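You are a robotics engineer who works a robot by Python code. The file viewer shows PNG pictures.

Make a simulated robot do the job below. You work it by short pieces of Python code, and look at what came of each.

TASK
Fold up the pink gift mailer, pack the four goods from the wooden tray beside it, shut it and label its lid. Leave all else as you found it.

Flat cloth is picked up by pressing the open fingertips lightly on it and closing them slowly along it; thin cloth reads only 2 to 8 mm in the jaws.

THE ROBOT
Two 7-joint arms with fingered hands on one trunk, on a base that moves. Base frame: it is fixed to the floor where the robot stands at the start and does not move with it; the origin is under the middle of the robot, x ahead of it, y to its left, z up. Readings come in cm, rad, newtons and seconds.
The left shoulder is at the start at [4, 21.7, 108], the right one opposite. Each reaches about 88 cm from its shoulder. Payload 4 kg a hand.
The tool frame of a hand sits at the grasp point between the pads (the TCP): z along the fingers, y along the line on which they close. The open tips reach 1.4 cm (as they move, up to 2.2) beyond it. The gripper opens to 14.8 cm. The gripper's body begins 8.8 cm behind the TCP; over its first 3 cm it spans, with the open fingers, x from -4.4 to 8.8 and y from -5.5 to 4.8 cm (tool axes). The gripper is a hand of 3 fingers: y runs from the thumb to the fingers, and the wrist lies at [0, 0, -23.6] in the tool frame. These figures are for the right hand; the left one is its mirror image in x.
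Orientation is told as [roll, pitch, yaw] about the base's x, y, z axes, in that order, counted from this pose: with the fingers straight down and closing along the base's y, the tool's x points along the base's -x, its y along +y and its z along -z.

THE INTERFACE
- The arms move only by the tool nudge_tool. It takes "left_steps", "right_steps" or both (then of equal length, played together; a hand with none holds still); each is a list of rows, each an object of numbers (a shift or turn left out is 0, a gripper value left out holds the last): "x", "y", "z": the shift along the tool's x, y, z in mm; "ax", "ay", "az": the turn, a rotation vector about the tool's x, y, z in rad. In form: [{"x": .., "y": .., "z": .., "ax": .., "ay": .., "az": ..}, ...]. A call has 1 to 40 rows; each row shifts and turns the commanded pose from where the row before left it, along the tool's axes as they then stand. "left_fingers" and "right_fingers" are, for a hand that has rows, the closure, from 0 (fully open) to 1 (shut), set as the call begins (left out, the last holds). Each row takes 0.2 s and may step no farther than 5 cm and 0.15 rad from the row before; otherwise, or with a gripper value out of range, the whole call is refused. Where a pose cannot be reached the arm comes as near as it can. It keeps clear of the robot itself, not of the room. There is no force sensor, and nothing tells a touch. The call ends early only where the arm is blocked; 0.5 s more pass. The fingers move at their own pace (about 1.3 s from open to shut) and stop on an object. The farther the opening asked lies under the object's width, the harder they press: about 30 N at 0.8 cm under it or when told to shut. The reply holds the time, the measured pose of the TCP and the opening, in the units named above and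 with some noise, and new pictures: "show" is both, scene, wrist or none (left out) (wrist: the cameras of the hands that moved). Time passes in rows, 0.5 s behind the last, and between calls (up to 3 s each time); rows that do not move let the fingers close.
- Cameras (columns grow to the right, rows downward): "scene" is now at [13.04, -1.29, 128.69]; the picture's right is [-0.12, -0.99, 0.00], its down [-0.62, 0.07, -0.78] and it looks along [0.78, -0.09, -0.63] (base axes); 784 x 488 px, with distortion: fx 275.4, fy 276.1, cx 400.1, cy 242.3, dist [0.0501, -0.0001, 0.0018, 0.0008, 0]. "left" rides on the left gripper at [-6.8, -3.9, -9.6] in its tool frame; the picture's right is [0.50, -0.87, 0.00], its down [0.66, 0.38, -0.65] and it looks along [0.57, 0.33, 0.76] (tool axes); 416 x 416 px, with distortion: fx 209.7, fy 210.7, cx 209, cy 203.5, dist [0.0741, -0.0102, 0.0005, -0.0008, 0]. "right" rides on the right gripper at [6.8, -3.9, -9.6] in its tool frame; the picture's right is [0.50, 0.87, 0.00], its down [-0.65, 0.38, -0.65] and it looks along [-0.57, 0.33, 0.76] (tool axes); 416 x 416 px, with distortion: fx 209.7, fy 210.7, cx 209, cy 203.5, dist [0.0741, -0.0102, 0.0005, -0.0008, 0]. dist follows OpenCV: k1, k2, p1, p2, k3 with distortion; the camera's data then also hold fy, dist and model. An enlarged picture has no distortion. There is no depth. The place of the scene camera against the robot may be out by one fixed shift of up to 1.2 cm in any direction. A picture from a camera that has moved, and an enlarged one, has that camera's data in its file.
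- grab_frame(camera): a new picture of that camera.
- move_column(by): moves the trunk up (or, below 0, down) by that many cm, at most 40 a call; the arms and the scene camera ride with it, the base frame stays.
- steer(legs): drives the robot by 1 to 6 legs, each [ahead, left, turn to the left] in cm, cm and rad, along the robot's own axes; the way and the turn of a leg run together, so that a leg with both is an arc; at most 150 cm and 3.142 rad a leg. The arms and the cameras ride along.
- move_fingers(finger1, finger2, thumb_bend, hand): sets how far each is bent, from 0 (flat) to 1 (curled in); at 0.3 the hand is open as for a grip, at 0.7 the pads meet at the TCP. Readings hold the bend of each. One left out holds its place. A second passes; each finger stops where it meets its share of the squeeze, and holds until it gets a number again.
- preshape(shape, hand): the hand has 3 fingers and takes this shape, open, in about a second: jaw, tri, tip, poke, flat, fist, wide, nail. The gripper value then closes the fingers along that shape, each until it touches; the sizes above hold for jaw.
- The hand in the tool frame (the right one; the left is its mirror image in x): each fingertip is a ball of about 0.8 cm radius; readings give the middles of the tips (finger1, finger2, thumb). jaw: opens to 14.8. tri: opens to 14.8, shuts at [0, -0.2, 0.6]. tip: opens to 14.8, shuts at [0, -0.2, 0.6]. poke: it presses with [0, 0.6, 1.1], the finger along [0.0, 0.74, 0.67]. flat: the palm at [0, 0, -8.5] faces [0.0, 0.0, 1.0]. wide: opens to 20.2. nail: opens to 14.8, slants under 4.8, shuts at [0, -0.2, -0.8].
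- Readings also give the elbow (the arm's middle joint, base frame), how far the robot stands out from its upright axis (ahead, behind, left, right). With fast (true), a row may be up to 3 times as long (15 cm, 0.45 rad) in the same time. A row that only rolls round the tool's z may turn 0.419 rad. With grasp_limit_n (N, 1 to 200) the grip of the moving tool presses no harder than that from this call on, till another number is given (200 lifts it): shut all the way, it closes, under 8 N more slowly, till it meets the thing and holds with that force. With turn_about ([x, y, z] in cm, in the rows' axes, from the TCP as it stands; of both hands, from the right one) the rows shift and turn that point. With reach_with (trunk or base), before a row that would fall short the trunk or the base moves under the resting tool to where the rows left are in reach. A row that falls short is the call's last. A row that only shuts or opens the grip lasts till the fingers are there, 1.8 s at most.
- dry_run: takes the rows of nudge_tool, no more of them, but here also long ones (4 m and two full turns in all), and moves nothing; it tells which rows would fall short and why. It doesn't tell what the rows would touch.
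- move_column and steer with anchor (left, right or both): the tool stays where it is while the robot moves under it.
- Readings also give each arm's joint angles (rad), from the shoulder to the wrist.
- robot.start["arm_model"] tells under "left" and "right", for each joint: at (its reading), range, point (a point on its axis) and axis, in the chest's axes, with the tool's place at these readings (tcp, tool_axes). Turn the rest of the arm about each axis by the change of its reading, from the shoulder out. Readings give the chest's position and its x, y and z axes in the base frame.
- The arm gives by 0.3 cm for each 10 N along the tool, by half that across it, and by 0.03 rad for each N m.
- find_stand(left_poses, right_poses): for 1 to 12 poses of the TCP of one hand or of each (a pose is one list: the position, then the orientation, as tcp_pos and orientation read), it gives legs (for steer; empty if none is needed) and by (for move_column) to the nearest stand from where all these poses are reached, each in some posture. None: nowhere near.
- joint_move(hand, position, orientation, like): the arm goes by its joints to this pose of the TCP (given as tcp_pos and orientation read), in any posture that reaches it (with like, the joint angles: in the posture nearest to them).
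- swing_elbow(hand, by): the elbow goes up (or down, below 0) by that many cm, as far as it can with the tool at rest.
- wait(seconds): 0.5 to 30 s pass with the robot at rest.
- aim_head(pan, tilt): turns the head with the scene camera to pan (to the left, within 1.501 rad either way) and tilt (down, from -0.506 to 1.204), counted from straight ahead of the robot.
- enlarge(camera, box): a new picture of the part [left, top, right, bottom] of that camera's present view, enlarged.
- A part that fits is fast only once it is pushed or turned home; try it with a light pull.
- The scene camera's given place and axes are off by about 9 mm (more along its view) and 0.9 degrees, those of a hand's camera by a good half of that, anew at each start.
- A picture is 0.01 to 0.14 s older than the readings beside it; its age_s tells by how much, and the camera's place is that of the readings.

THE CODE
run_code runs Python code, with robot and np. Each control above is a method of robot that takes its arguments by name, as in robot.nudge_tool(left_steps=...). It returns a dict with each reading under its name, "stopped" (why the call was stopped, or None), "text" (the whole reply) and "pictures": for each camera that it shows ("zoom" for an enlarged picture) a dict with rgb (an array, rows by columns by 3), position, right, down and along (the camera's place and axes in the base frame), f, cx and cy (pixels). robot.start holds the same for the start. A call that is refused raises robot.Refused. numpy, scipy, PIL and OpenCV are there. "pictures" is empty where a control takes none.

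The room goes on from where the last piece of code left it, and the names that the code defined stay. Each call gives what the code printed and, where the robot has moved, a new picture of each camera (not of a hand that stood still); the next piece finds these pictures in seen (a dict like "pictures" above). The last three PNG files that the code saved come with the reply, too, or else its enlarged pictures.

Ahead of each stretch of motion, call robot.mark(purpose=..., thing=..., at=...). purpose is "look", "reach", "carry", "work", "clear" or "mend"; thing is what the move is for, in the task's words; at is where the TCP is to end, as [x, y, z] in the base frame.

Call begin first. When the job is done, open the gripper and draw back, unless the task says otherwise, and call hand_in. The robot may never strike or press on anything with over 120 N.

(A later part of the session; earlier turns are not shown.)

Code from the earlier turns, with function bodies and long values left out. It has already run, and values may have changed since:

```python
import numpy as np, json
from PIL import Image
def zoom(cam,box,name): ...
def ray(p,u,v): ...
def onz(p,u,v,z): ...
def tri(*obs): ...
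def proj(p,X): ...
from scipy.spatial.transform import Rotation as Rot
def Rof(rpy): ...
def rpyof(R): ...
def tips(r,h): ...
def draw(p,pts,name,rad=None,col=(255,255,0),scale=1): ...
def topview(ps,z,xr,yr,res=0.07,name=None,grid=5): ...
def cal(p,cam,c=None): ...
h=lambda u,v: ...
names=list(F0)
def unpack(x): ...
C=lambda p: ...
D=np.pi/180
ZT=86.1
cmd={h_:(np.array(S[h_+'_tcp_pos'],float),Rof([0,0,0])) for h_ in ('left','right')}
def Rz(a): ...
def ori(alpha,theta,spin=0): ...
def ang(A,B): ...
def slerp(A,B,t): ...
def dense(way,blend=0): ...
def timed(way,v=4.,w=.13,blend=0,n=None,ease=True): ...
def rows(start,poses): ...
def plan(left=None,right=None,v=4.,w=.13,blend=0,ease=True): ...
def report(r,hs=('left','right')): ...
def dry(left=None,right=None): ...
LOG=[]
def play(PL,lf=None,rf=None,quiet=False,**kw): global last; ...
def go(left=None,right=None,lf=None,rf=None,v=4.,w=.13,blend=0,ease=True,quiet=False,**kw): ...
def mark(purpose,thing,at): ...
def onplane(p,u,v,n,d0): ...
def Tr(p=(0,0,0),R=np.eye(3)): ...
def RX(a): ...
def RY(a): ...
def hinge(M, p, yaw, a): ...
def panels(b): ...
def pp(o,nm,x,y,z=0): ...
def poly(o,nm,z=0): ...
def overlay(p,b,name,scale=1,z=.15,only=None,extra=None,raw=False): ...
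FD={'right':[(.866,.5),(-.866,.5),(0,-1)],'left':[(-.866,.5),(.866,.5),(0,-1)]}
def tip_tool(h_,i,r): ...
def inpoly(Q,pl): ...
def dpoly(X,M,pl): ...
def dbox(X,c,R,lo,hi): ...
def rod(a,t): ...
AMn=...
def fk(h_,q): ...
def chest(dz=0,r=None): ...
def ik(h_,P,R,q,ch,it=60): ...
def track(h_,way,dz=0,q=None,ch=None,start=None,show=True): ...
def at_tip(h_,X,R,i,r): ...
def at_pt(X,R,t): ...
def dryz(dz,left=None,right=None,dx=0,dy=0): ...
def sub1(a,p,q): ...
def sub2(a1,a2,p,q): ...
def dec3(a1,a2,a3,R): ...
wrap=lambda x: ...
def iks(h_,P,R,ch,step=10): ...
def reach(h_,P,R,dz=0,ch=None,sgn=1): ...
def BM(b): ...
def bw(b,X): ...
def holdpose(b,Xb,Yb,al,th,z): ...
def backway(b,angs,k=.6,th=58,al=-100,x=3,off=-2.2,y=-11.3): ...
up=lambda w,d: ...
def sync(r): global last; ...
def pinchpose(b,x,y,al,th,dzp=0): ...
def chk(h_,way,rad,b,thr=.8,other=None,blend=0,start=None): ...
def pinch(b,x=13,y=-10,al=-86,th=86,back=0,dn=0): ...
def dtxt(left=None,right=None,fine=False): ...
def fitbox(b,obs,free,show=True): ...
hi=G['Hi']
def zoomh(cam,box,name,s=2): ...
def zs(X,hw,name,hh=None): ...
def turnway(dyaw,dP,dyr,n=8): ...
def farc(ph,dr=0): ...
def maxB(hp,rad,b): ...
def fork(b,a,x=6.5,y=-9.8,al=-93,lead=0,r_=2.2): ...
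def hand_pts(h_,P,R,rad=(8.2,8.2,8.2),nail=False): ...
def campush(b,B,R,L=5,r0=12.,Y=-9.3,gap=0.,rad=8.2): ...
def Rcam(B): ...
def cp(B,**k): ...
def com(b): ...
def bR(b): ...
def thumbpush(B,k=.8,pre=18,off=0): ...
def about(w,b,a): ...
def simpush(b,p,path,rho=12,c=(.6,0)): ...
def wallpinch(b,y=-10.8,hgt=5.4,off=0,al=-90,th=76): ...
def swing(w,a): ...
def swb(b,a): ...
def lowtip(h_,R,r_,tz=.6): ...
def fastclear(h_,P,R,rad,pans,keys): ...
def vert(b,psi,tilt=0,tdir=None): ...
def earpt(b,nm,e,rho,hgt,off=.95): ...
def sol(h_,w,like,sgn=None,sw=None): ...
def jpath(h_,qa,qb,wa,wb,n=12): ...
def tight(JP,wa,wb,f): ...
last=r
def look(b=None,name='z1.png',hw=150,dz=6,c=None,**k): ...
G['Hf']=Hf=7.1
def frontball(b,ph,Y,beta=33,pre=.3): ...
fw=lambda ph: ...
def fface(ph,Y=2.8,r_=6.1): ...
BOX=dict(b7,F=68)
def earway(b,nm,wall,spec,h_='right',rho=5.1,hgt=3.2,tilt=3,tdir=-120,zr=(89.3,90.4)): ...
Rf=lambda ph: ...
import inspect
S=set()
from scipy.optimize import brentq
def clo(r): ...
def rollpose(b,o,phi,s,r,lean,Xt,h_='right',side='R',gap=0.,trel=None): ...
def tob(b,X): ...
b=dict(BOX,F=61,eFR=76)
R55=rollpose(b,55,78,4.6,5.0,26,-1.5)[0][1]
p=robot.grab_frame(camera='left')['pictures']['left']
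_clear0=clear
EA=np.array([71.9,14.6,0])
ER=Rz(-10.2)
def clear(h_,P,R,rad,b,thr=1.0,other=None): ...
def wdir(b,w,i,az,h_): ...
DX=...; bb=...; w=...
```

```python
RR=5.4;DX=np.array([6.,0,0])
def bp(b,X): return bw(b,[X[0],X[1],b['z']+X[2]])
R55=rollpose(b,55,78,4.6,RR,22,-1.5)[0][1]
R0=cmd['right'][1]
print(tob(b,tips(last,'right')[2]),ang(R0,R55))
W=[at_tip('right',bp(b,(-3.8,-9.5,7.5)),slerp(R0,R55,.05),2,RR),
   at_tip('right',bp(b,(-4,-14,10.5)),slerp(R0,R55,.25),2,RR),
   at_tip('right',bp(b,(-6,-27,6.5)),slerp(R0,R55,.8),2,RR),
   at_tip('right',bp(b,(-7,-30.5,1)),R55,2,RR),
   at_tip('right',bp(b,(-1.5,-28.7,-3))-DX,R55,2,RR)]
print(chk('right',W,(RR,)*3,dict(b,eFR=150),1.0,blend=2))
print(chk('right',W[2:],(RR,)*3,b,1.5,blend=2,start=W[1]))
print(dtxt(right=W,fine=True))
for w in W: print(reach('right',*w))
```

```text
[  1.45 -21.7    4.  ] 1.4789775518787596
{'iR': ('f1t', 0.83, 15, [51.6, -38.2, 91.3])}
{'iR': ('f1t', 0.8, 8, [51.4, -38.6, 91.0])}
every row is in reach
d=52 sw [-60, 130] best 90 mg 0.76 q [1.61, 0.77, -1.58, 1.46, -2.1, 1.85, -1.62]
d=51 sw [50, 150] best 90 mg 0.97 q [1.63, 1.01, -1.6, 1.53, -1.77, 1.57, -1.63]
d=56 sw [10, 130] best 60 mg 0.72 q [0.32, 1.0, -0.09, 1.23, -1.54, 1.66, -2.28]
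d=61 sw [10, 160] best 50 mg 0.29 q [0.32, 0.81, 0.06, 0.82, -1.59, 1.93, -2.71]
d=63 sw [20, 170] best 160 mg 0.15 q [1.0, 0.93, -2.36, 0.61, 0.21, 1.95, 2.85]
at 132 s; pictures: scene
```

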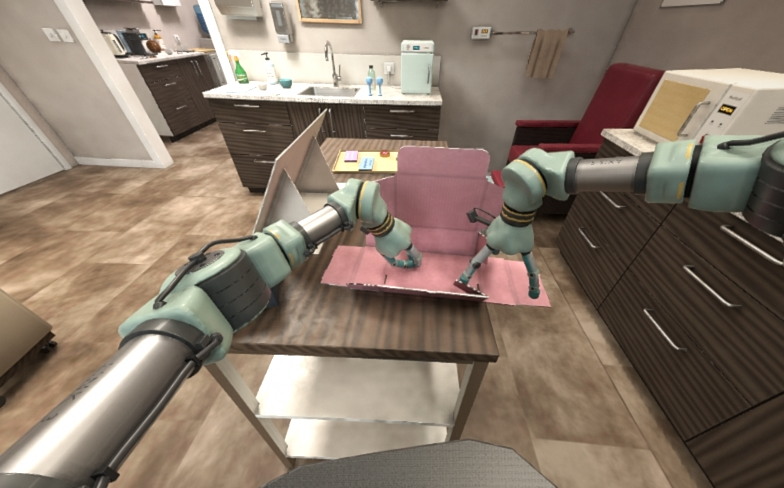

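```python
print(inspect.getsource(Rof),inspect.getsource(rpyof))
R0=np.diag([-1.,1,-1])
print(np.round(Rof(last['right_orientation'])-cmd['right'][1],3),tob(b,tips(last,'right')[2]))
# which globals do my helpers use?
used=set()
for n_,f in list(globals().items()):
    if inspect.isfunction(f):
        def names(c):
            s=set(c.co_names)
            for k in c.co_consts:
                if hasattr(k,'co_names'): s|=names(k)
            return s
        used|={x for x in names(f.__code__) if x in globals() and not inspect.isfunction(globals()[x]) and not inspect.ismodule(globals()[x])}
print(sorted(used))
```

```text
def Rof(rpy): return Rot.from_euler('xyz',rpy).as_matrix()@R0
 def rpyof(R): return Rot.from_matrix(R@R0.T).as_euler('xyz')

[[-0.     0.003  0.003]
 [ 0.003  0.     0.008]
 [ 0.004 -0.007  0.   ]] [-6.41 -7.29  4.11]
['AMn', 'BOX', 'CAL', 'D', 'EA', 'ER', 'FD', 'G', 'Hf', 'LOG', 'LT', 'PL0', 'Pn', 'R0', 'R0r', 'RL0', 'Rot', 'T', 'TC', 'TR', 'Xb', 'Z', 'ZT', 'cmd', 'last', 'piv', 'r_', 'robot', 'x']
at 132 s; pictures: none, as the robot has not moved
```

```python
Rs=cmd['right'][1]
RA=wdir(b,(-.42,-.8,.43),2,(-.1,.4,.9),'right')
print(ang(RA,R55),ang(Rs,RA))
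WA=[at_tip('right',bp(b,(-3.8,-9.5,7.5)),slerp(Rs,RA,.05),2,RR),
   at_tip('right',bp(b,(-4,-14,11)),slerp(Rs,RA,.25),2,RR),
   at_tip('right',bp(b,(-6,-26,8.5)),slerp(Rs,RA,.8),2,RR),
   at_tip('right',bp(b,(-7,-29.5,2)),RA,2,RR),
   at_tip('right',bp(b,(-1.5,-27.2,-3))-DX,RA,2,RR)]
print(chk('right',WA,(RR,)*3,dict(b,eFR=150),1.2,blend=2))
print(chk('right',WA[2:],(RR,)*3,b,1.5,blend=2,start=WA[1]))
print(dtxt(right=WA,fine=True))
for w in WA: print(reach('right',*w))
def liftway(b):
    Wl=[];St=[]
    Wl.append(at_tip('right',bp(b,(-1.5,-24.3,-2.6)),RA,2,RR));St.append(b)
    for o,phi,u in ((8,6,.1),(20,17,.3),(32,32,.6),(43,48,.85),(50,63,1)):
        w,bb,t,hs,Tt=rollpose(b,o,phi,4.5,RR,22,-1.5,trel=40)
        Wl.append(at_tip('right',Tt,slerp(RA,R55,u),2,RR));St.append(bb)
    for o,phi in ((57,74),(66,78),(78,82),(89,86)):
        w,bb,t,hs,Tt=rollpose(b,o,phi,4.6,RR,22,-1.5);Wl.append(w);St.append(bb)
    return Wl,St
WL,SL=liftway(b)
for w,bb in zip(WL,SL): print(bb['oR'],bb['iR'],tob(b,w[0]+w[1]@tip_tool('right',2,RR)),reach('right',w[0]-DX,w[1])[:75],clear('right',*w,(RR,)*3,dict(bb,eFR=90,eBR=90),.4))
```

```text
0.3845560951233073 1.269428115591331
{}
{}
every row is in reach
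d=52 sw [-60, 130] best 100 mg 0.75 q [1.75, 0.75, -1.81, 1.46, -1.92, 1.69, -1.54]
d=50 sw [50, 140] best 90 mg 0.94 q [1.67, 1.0, -1.61, 1.58, -1.87, 1.63, -1.52]
d=49 sw [20, 180] best 60 mg 0.89 q [0.17, 1.08, 0.09, 1.62, -1.79, 1.5, -1.71]
d=52 sw [10, 130] best 60 mg 1.05 q [-0.05, 0.92, 0.23, 1.45, -1.56, 1.35, -1.95]
d=54 sw [0, 130] best 60 mg 0.94 q [-0.04, 0.86, 0.16, 1.36, -1.56, 1.33, -2.06]
0 0 [ -1.5 -24.3  -2.6] d=52 sw [0, 130] best 60 mg 1.05 q [-0.04, 0.85, 0.13, 1.46, -1.57, 1.24, - {'iR': ('f2m', -0.59)}
8 6 [ -1.5  -23.96   1.31] d=51 sw [0, 130] best 50 mg 0.99 q [-0.01, 0.79, 0.27, 1.52, -1.73, 1.42, - {'iR': ('f2m', -0.9)}
20 17 [ -1.5  -23.09   4.75] d=51 sw [0, 130] best 40 mg 0.98 q [0.07, 0.71, 0.36, 1.54, -1.84, 1.6, -1. {'iR': ('f2t', 0.0)}
32 32 [ -1.5  -20.94   7.97] d=51 sw [0, 130] best 40 mg 0.98 q [0.12, 0.72, 0.3, 1.54, -1.73, 1.58, -1. {'iR': ('f2t', -0.0)}
43 48 [ -1.5  -17.94  10.08] d=51 sw [-10, 120] best 30 mg 0.96 q [0.21, 0.61, 0.34, 1.55, -1.83, 1.7, - {'iR': ('f2t', 0.0)}
50 63 [ -1.5  -15.37  10.73] d=50 sw [-10, 120] best 30 mg 0.96 q [0.24, 0.59, 0.28, 1.56, -1.77, 1.64,  {'iR': ('f2t', 0.0)}
57 74 [ -1.5  -13.09  10.84] d=50 sw [-10, 120] best 30 mg 0.92 q [0.25, 0.58, 0.23, 1.59, -1.78, 1.59,  {'oR': ('f1t', 0.0), 'sR': ('f0t', 0.38), 'iR': ('f2t', -0.0)}
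66 78 [ -1.5  -11.1   10.73] d=47 sw [0, 170] best 30 mg 0.80 q [0.29, 0.6, 0.2, 1.71, -1.99, 1.64, -1.7 {'oR': ('f1t', 0.0), 'iR': ('f2t', -0.0)}
78 82 [-1.5  -8.68 10.12] d=44 sw [10, 160] best 40 mg 0.68 q [0.37, 0.73, -0.0, 1.84, -2.11, 1.58, - {'oR': ('f0t', -0.0), 'iR': ('f2t', -0.0)}
89 86 [-1.5  -6.67  9.05] d=43 sw [0, 160] best 50 mg 0.60 q [0.52, 0.84, -0.26, 1.92, -2.23, 1.57, - {'eFR': ('f1t', 0.18), 'eBR': ('f0t', 0.2), 'oR': ('f0t', 0.0), 'iR': ('f2t', 0.0)}
at 132 s; pictures: scene
```

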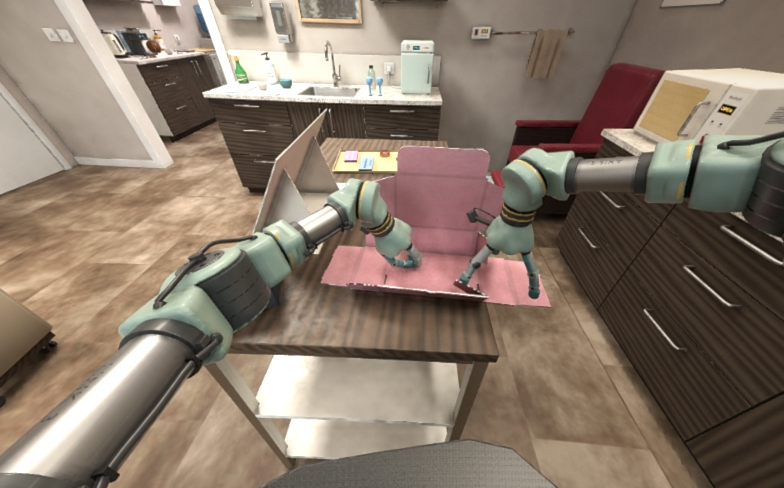

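```python
WA[-1]=at_tip('right',bp(b,(-1.5,-28.2,-3.4))-DX,RA,2,RR)
mark('reach','pink gift mailer: right side wall',WA[-1][0]+DX)
r=go(right=WA,rf=clo(RR),v=3.5,w=.13,blend=2)
Lc=cmd['left']
r=robot.steer(legs=[[6,0,0]],anchor='left');print(r['text'][:1500])
sync(r);print('left moved',cmd['left'][0]-Lc[0]-[0,0,0])
p=look(b,'z1.png',170)
```

```text
right tcp [ 46.37 -44.12  78.21] err [ 0.081  0.307 -0.265] rot [0.007 0.001 0.006] gap 9.16 bend [0.45, 0.45, 0.45]
   tips [[50.27, -47.61, 76.7], [42.84, -42.49, 74.49], [47.08, -41.07, 82.7]] q [1.018, 1.335, -1.862, 1.335, 0.065, 0.904, -2.859]
clock: 137.2
left_tcp_pos: [64.68, -10.03, 87.61]
left_orientation: [-0.29, 0.447, 1.241]
left_finger_gap: 0.0
left_shape: jaw
left_bend: [0.72, 0.71, 0.7]
left_fingertips: [[-0.29, 0.32, 0.36], [0.72, 0.19, 0.57], [0.04, -0.52, 0.58]]
left_joint angles: [1.297, 0.166, -1.344, 1.295, -2.15, 1.354, 0.417]
left_elbow: [45.45, 24.83, 106.59]
right_tcp_pos: [52.53, -44.12, 78.31]
right_orientation: [-1.116, 0.25, 2.534]
right_finger_gap: 9.16
right_shape: jaw
right_bend: [0.45, 0.45, 0.45]
right_fingertips: [[4.66, 2.75, 0.63], [-4.63, 2.68, 0.56], [-0.01, -5.44, 0.58]]
right_joint angles: [1.018, 1.337, -1.862, 1.335, 0.063, 0.906, -2.855]
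right_elbow: [18.82, -56.65, 109.42]
trunk travel left (down, up): [-32.9, 17.7]
robot x, y, heading: [6.02, 0.23, -0.002]
stands out: [65.1, 27.6, 31.8, 65.7]
chest position: [6.54, -0.2, 115.73]
chest axes: [[1.0, 0.0001, -0.0042], [-0.0001, 1.0, 0.0021], [0.0042, -0.0021, 1.0]]
head pan, tilt: [-0.117, 0.67]
left moved [ 0.227 -0.142  0.65 ]
at 137 s; pictures: scene, right, z1.png
```

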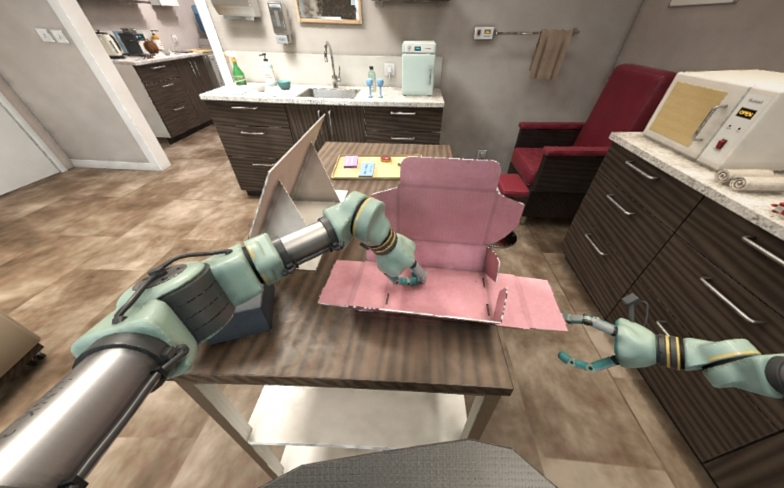

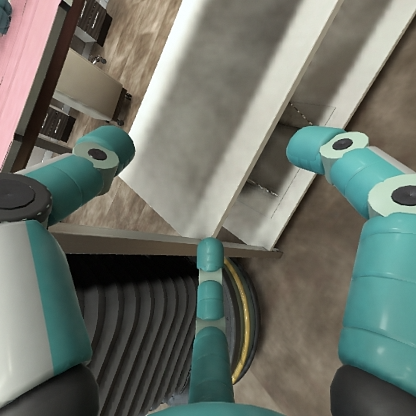

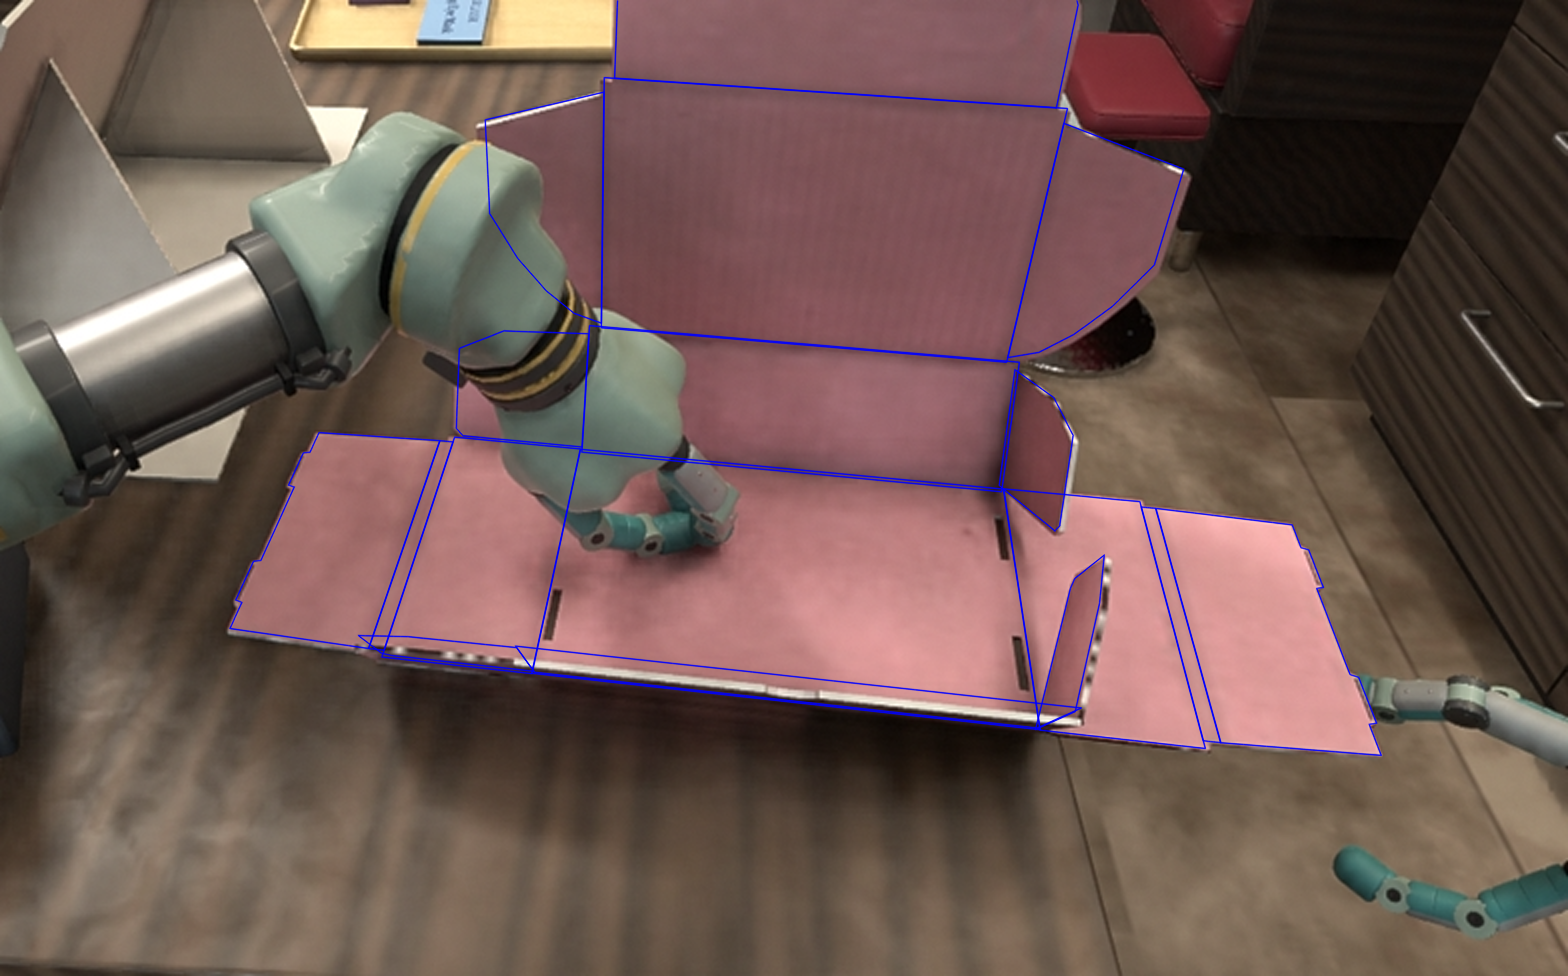

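```python
cmd['left']=(Lc[0]+[.15,.07,0],Lc[1])
b=dict(BOX,F=55,eFR=75,eBR=76)
b=fitbox(b,[(p,'iR',hi,s_*7.03,h(*uv)) for s_,uv in ((-1,(1381,755)),(1,(1293,524)))]+[(p,'iL',hi,s_*7.03,h(*uv)) for s_,uv in ((1,(228,632)),(-1,(316,433)))]+[(p,'eFR',7.15,-5.3,h(1109,560),0)],['x','y','yaw','F'])
print(tob(b,pp(panels(b),'iR',hi,-7.03)),tob(b,pp(panels(b),'iL',hi,7.03)))
WL,SL=liftway(b)
print(dtxt(right=WL,fine=True))
print(robot.dry_run(right_steps=rows(cmd['right'],WL))['text'])
```

```text
{'x': 61.44, 'y': -14.38, 'yaw': -14.33, 'F': 60.33} res [-0.1  0.4 -1.   0.4 -0.1 -0.5  0.3  0.6  0.8 -0.5]
[ -7.03 -26.35   0.  ] [-7.03 26.35  0.  ]
every row is in reach
every row is in reach
right fingertips at the last pose, as now bent (base frame): [[63.0, -27.8, 92.0], [54.7, -25.6, 88.4], [58.3, -20.4, 95.3]]
at 137 s; pictures: scene
```

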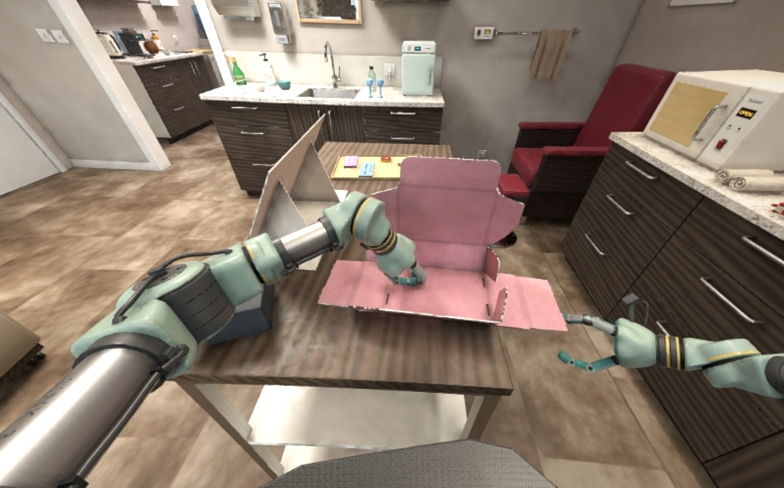

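```python
b['F']=55;BOX=dict(b)
mark('work','pink gift mailer: right side wall',WL[-1][0])
r=go(right=WL[:7],v=1.8,w=.1,blend=1.)
p=look(SL[6],'z1.png',120,c=bp(b,(0,-8,6)),extra=tips(r,'right'))
```

```text
right tcp [ 57.72 -28.61  92.08] err [ 0.122  0.051 -0.07 ] rot [ 0.002 -0.005  0.002] gap 9.34 bend [0.45, 0.45, 0.46]
   tips [[62.57, -30.78, 90.89], [54.65, -26.87, 88.02], [56.89, -26.52, 97.12]] q [1.197, 1.264, -1.752, 1.621, 0.065, 0.84, -2.786]
at 141 s; pictures: scene, right, z1.png
```

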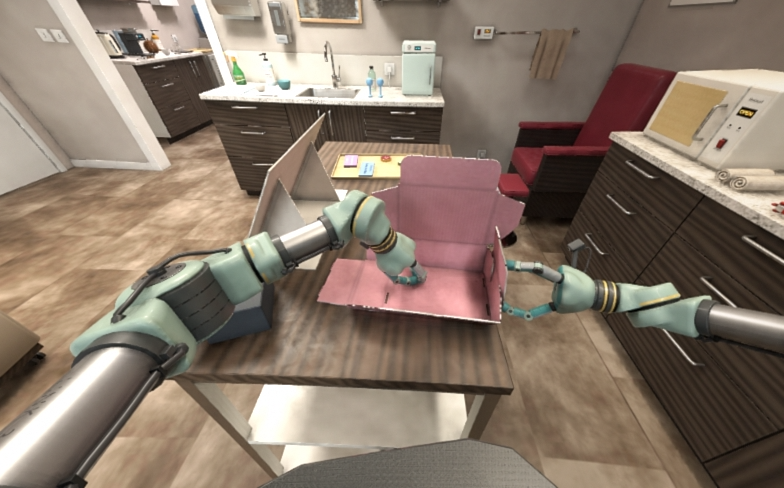

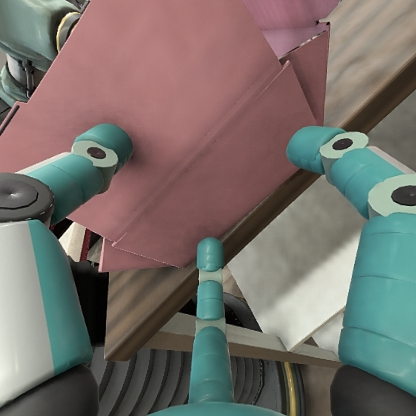

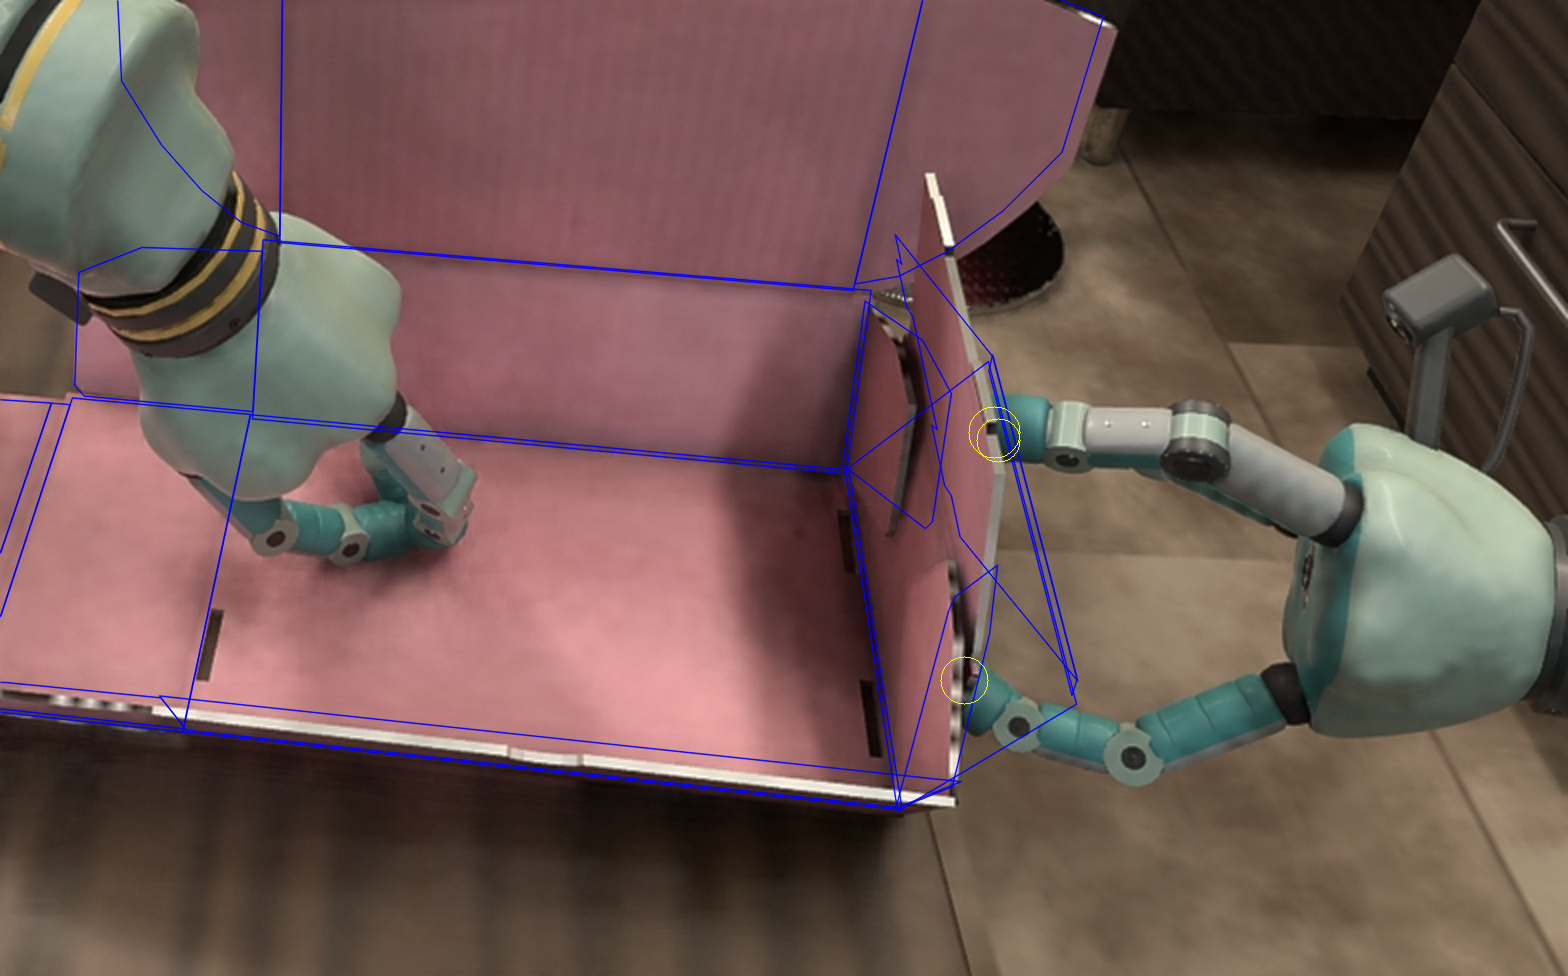

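```python
p=zs(bp(b,(0,-11,7)),70,'z1.png')
pr=zoomh('right',[0,0,416,416],'z2.png')
bb=dict(b,oR=80,iR=25,eFR=86,eBR=86,F=50)
overlay(p,bb,'z1.png',2,only=['oR','iR','eFR','eBR','F','B'])
overlay(pr,bb,'z2.png',1,z=-.15,only=['oR','iR','eFR','eBR','F','B'])
print(pr['rgb'].shape)
```

```text
(416, 416, 3)
at 141 s; pictures: z1.png, z2.png
```

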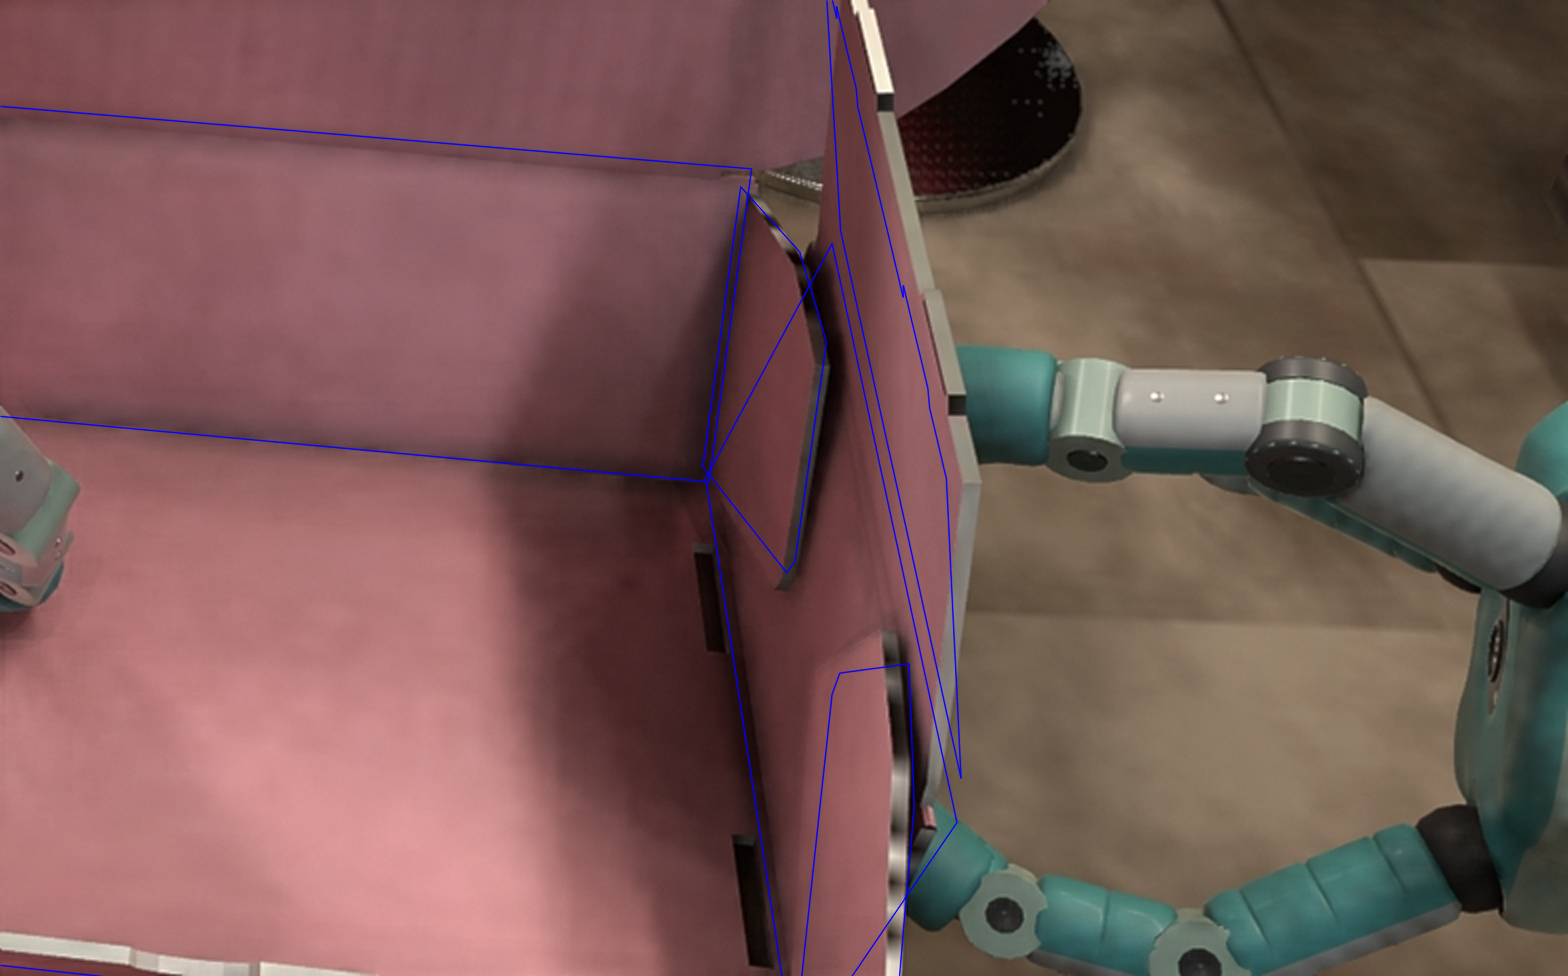

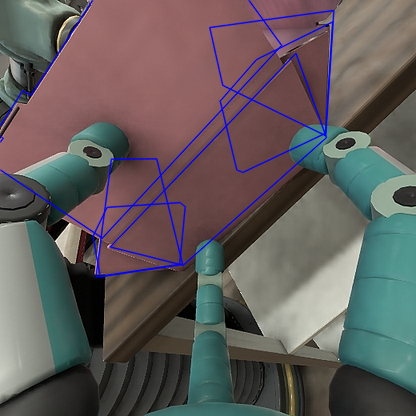

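```python
b['F']=53
W2=[];S2=[]
for o,phi,s,gap in ((86,16,4.6,1.2),(92,28,5.,.6),(94,48,5.,.7),(93,66,4.9,.45),(90,84,4.8,.05)):
    w,bb,t,hs,Tt=rollpose(b,o,phi,s,RR,22,-1.5,gap=gap);W2.append(w);S2.append(bb)
    print(o,phi,round(t),hs,tob(b,Tt),[tob(b,w[0]+w[1]@tip_tool('right',i,RR)).tolist() for i in (0,1)],clear('right',*w,(RR,)*3,dict(bb,eFR=95,eBR=95),.5,(*cmd['left'],(.8,)*3)))
t_=dtxt(right=W2,fine=True);print(t_)
if t_.startswith('every'):
    r=go(right=W2,v=1.2,w=.09,blend=.7)
    p=look(S2[-1],'z1.png',90,c=bp(b,(0,-7,6)),extra=tips(r,'right'),only=['base','oR','iR','F','B'])
    pl=robot.grab_frame(camera='left')['pictures']['left'];Image.fromarray(pl['rgb']).resize((832,832),Image.BICUBIC).save('z2.png')
```

```text
86 16 71 [7.2 3.7] [ -1.5  -11.97  12.58] [[5.71, -14.2, 7.05], [-2.96, -13.95, 3.56]] {'iR': ('f2t', -0.0)}
92 28 66 [7.6 4.1] [-1.5  -9.42 12.67] [[5.62, -12.83, 7.66], [-3.05, -12.96, 4.16]] {'iR': ('f2t', -0.0)}
94 48 52 [7.8 4.3] [-1.5  -7.34 11.62] [[5.21, -12.65, 7.85], [-3.46, -12.9, 4.36]] {'iR': ('f2t', -0.0)}
93 66 43 [7.2 3.7] [-1.5  -6.5  10.39] [[4.92, -12.57, 7.31], [-3.76, -12.75, 3.81]] {'oR': ('f1t', 0.45), 'sR': ('f0t', 0.45), 'iR': ('f2t', 0.0)}
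90 84 40 [6.  2.5] [-1.5  -6.37  9.15] [[4.8, -12.55, 6.05], [-3.87, -12.55, 2.54]] {'oR': ('f1t', 0.05), 'iR': ('f2t', 0.0)}
every row is in reach
right tcp [ 58.39 -24.78  92.99] err [-0.003  0.047  0.351] rot [ 0.003 -0.007  0.005] gap 9.22 bend [0.45, 0.45, 0.45]
   tips [[62.99, -27.67, 92.66], [54.63, -25.55, 89.22], [58.33, -20.01, 95.94]] q [2.066, 1.073, -2.459, 1.965, -1.299, 0.347, -1.037]
at 144 s; pictures: scene, right, z1.png, z2.png
```

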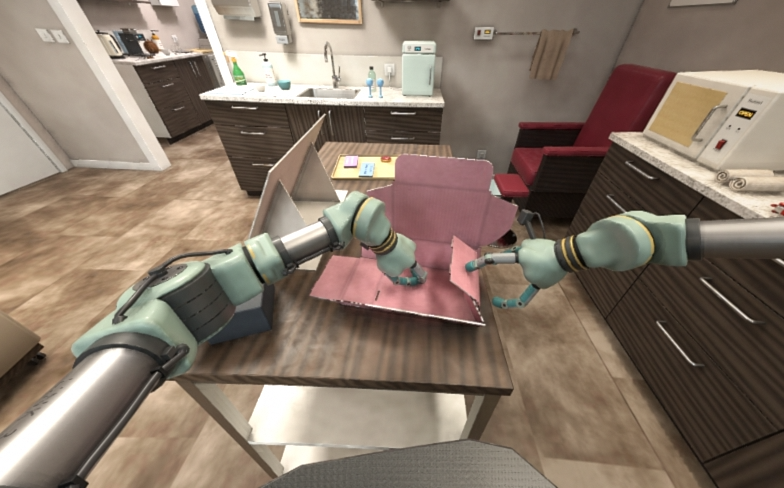

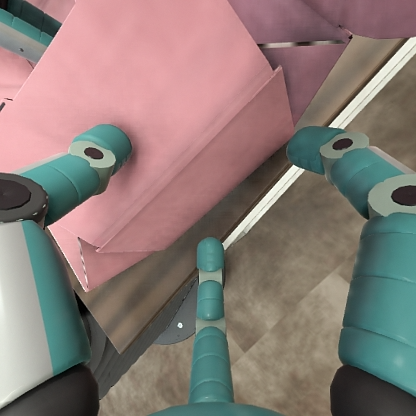

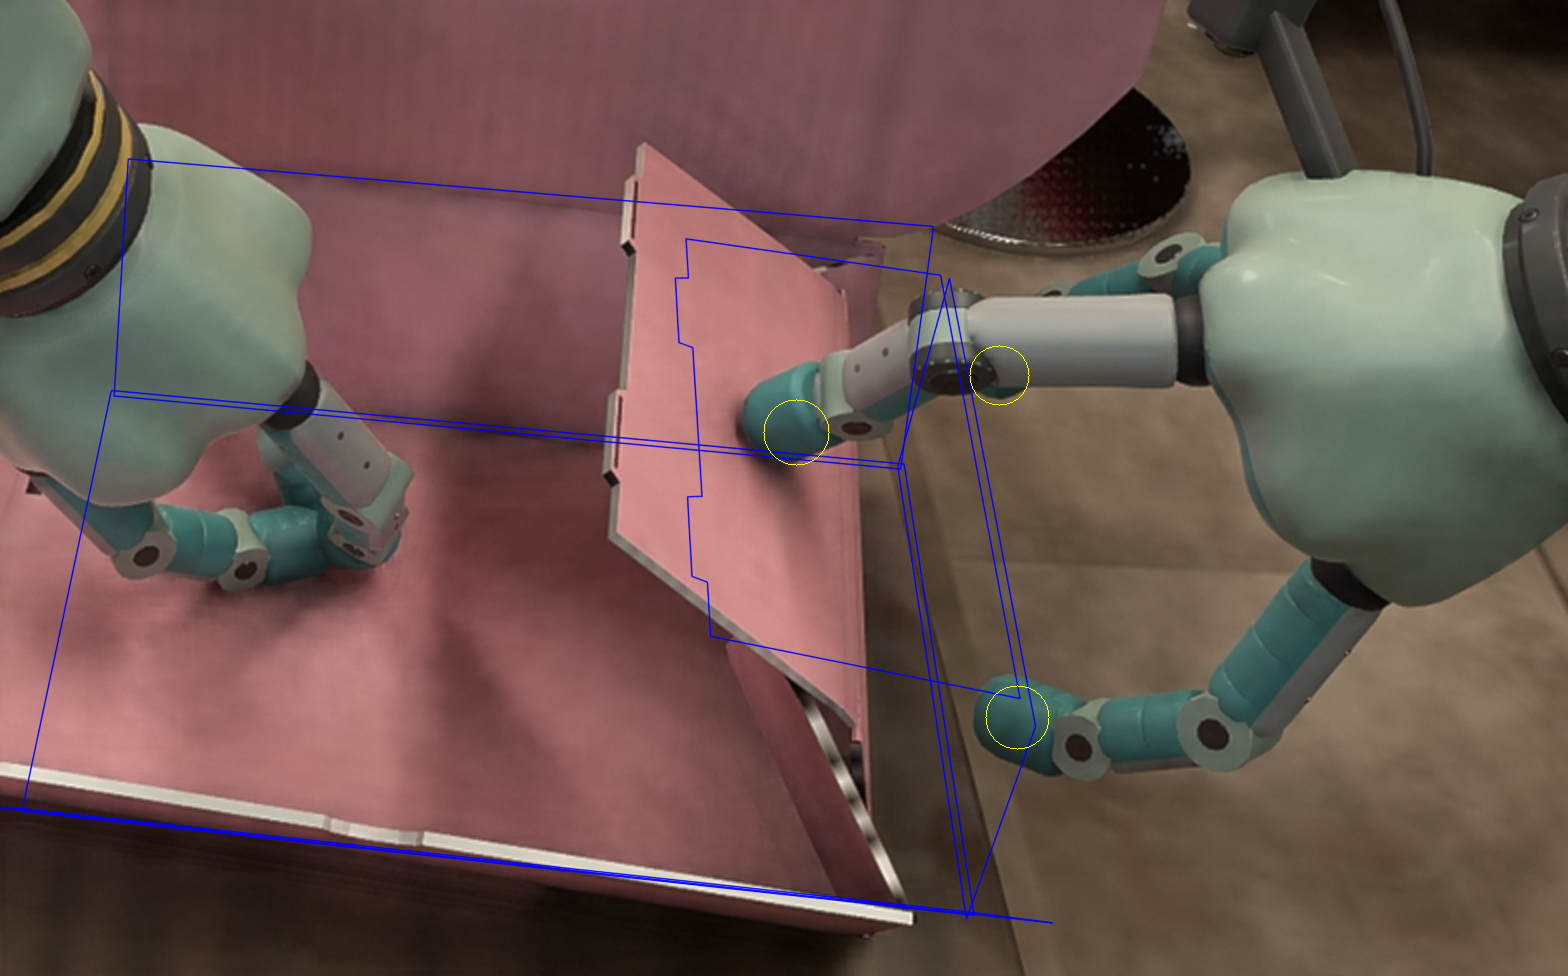

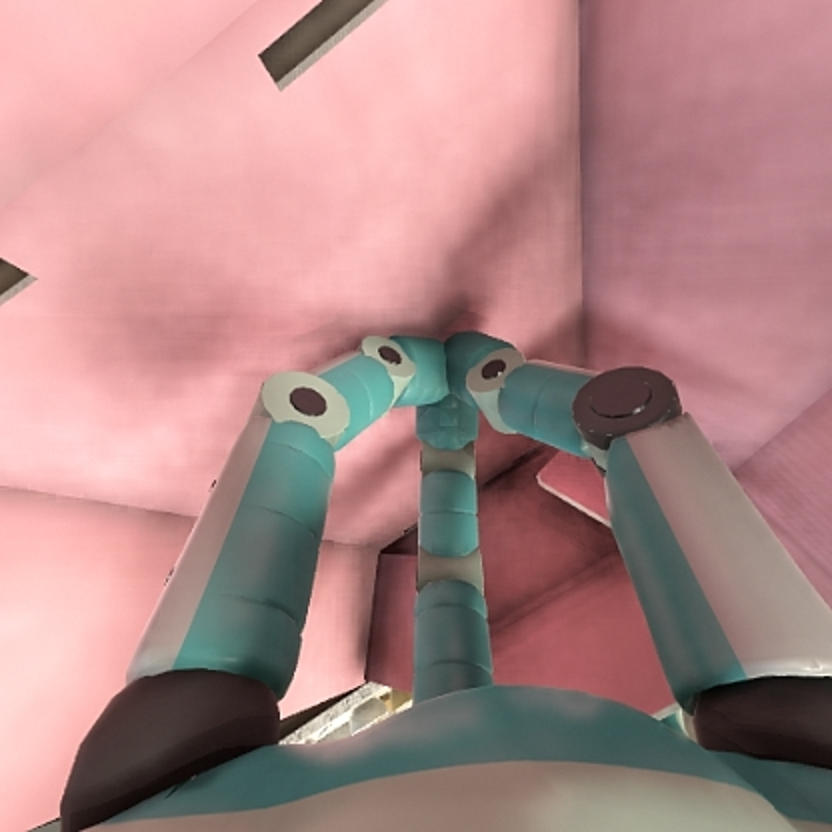

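```python
report(last,['left'])
pw=zs(bp(b,(0,0,6)),170,'z3.png');overlay(pw,b,'z3.png',2,only=['base','iL'])
bb=dict(b,oR=104,iR=38,eFR=115,eBR=115,F=53)
obs=[(p,'iR',hi,7.03,h(641,145),0),(p,'iR',hi,-7.03,h(611,539),0),(p,'oR',7.15,-7.7,h(862,742),0),(p,'oR',7.15,7.7,h(846,291),-.15),(p,'F',Hf,11.45,h(912,917),0),(p,'oR',0,-7.7,h(866,936),-.15),(p,'B',7.2,-11.45,h(882,242),0)]
print([tob(b,pp(panels(bb),*o[1:4])).tolist() for o in obs])
bb=fitbox(bb,obs,['x','y','yaw','oR','iR','F','B'])
overlay(p,bb,'z1.png',2,only=['base','oR','iR','F','B','eFR','eBR'],extra=tips(last,'right'))
pr=zoomh('right',[0,0,416,416],'z2.png');overlay(pr,bb,'z2.png',2,z=-.15,only=['oR','iR','eFR','eBR','F','B'])
```

```text
left tcp [ 64.63 -10.01  87.65] err [ 0.027 -0.192  0.69 ] rot [-0.001 -0.008 -0.005] gap 0.0 bend [0.72, 0.71, 0.7]
   tips [[64.46, -9.87, 87.13], [64.35, -10.81, 87.24], [65.19, -10.43, 87.3]] q [1.297, 0.164, -1.344, 1.293, -2.15, 1.354, 0.417]
[[7.03, -3.97, 11.81], [-7.03, -3.97, 11.81], [-7.7, -9.82, 6.94], [7.7, -9.82, 6.94], [-11.95, -11.45, 5.67], [-7.7, -11.55, 0.0], [10.84, -11.45, 6.47]]
{'x': 61.8, 'y': -12.17, 'yaw': -18.0, 'oR': 99.95, 'iR': 45.2, 'F': 58.42, 'B': 65.55} res [-1.7 -0.1 -0.  -1.9 -0.2 -0.6  2.   0.7  0.7  0.   0.   1.6 -1.   0.4]
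at 144 s; pictures: z3.png, z1.png, z2.png
```

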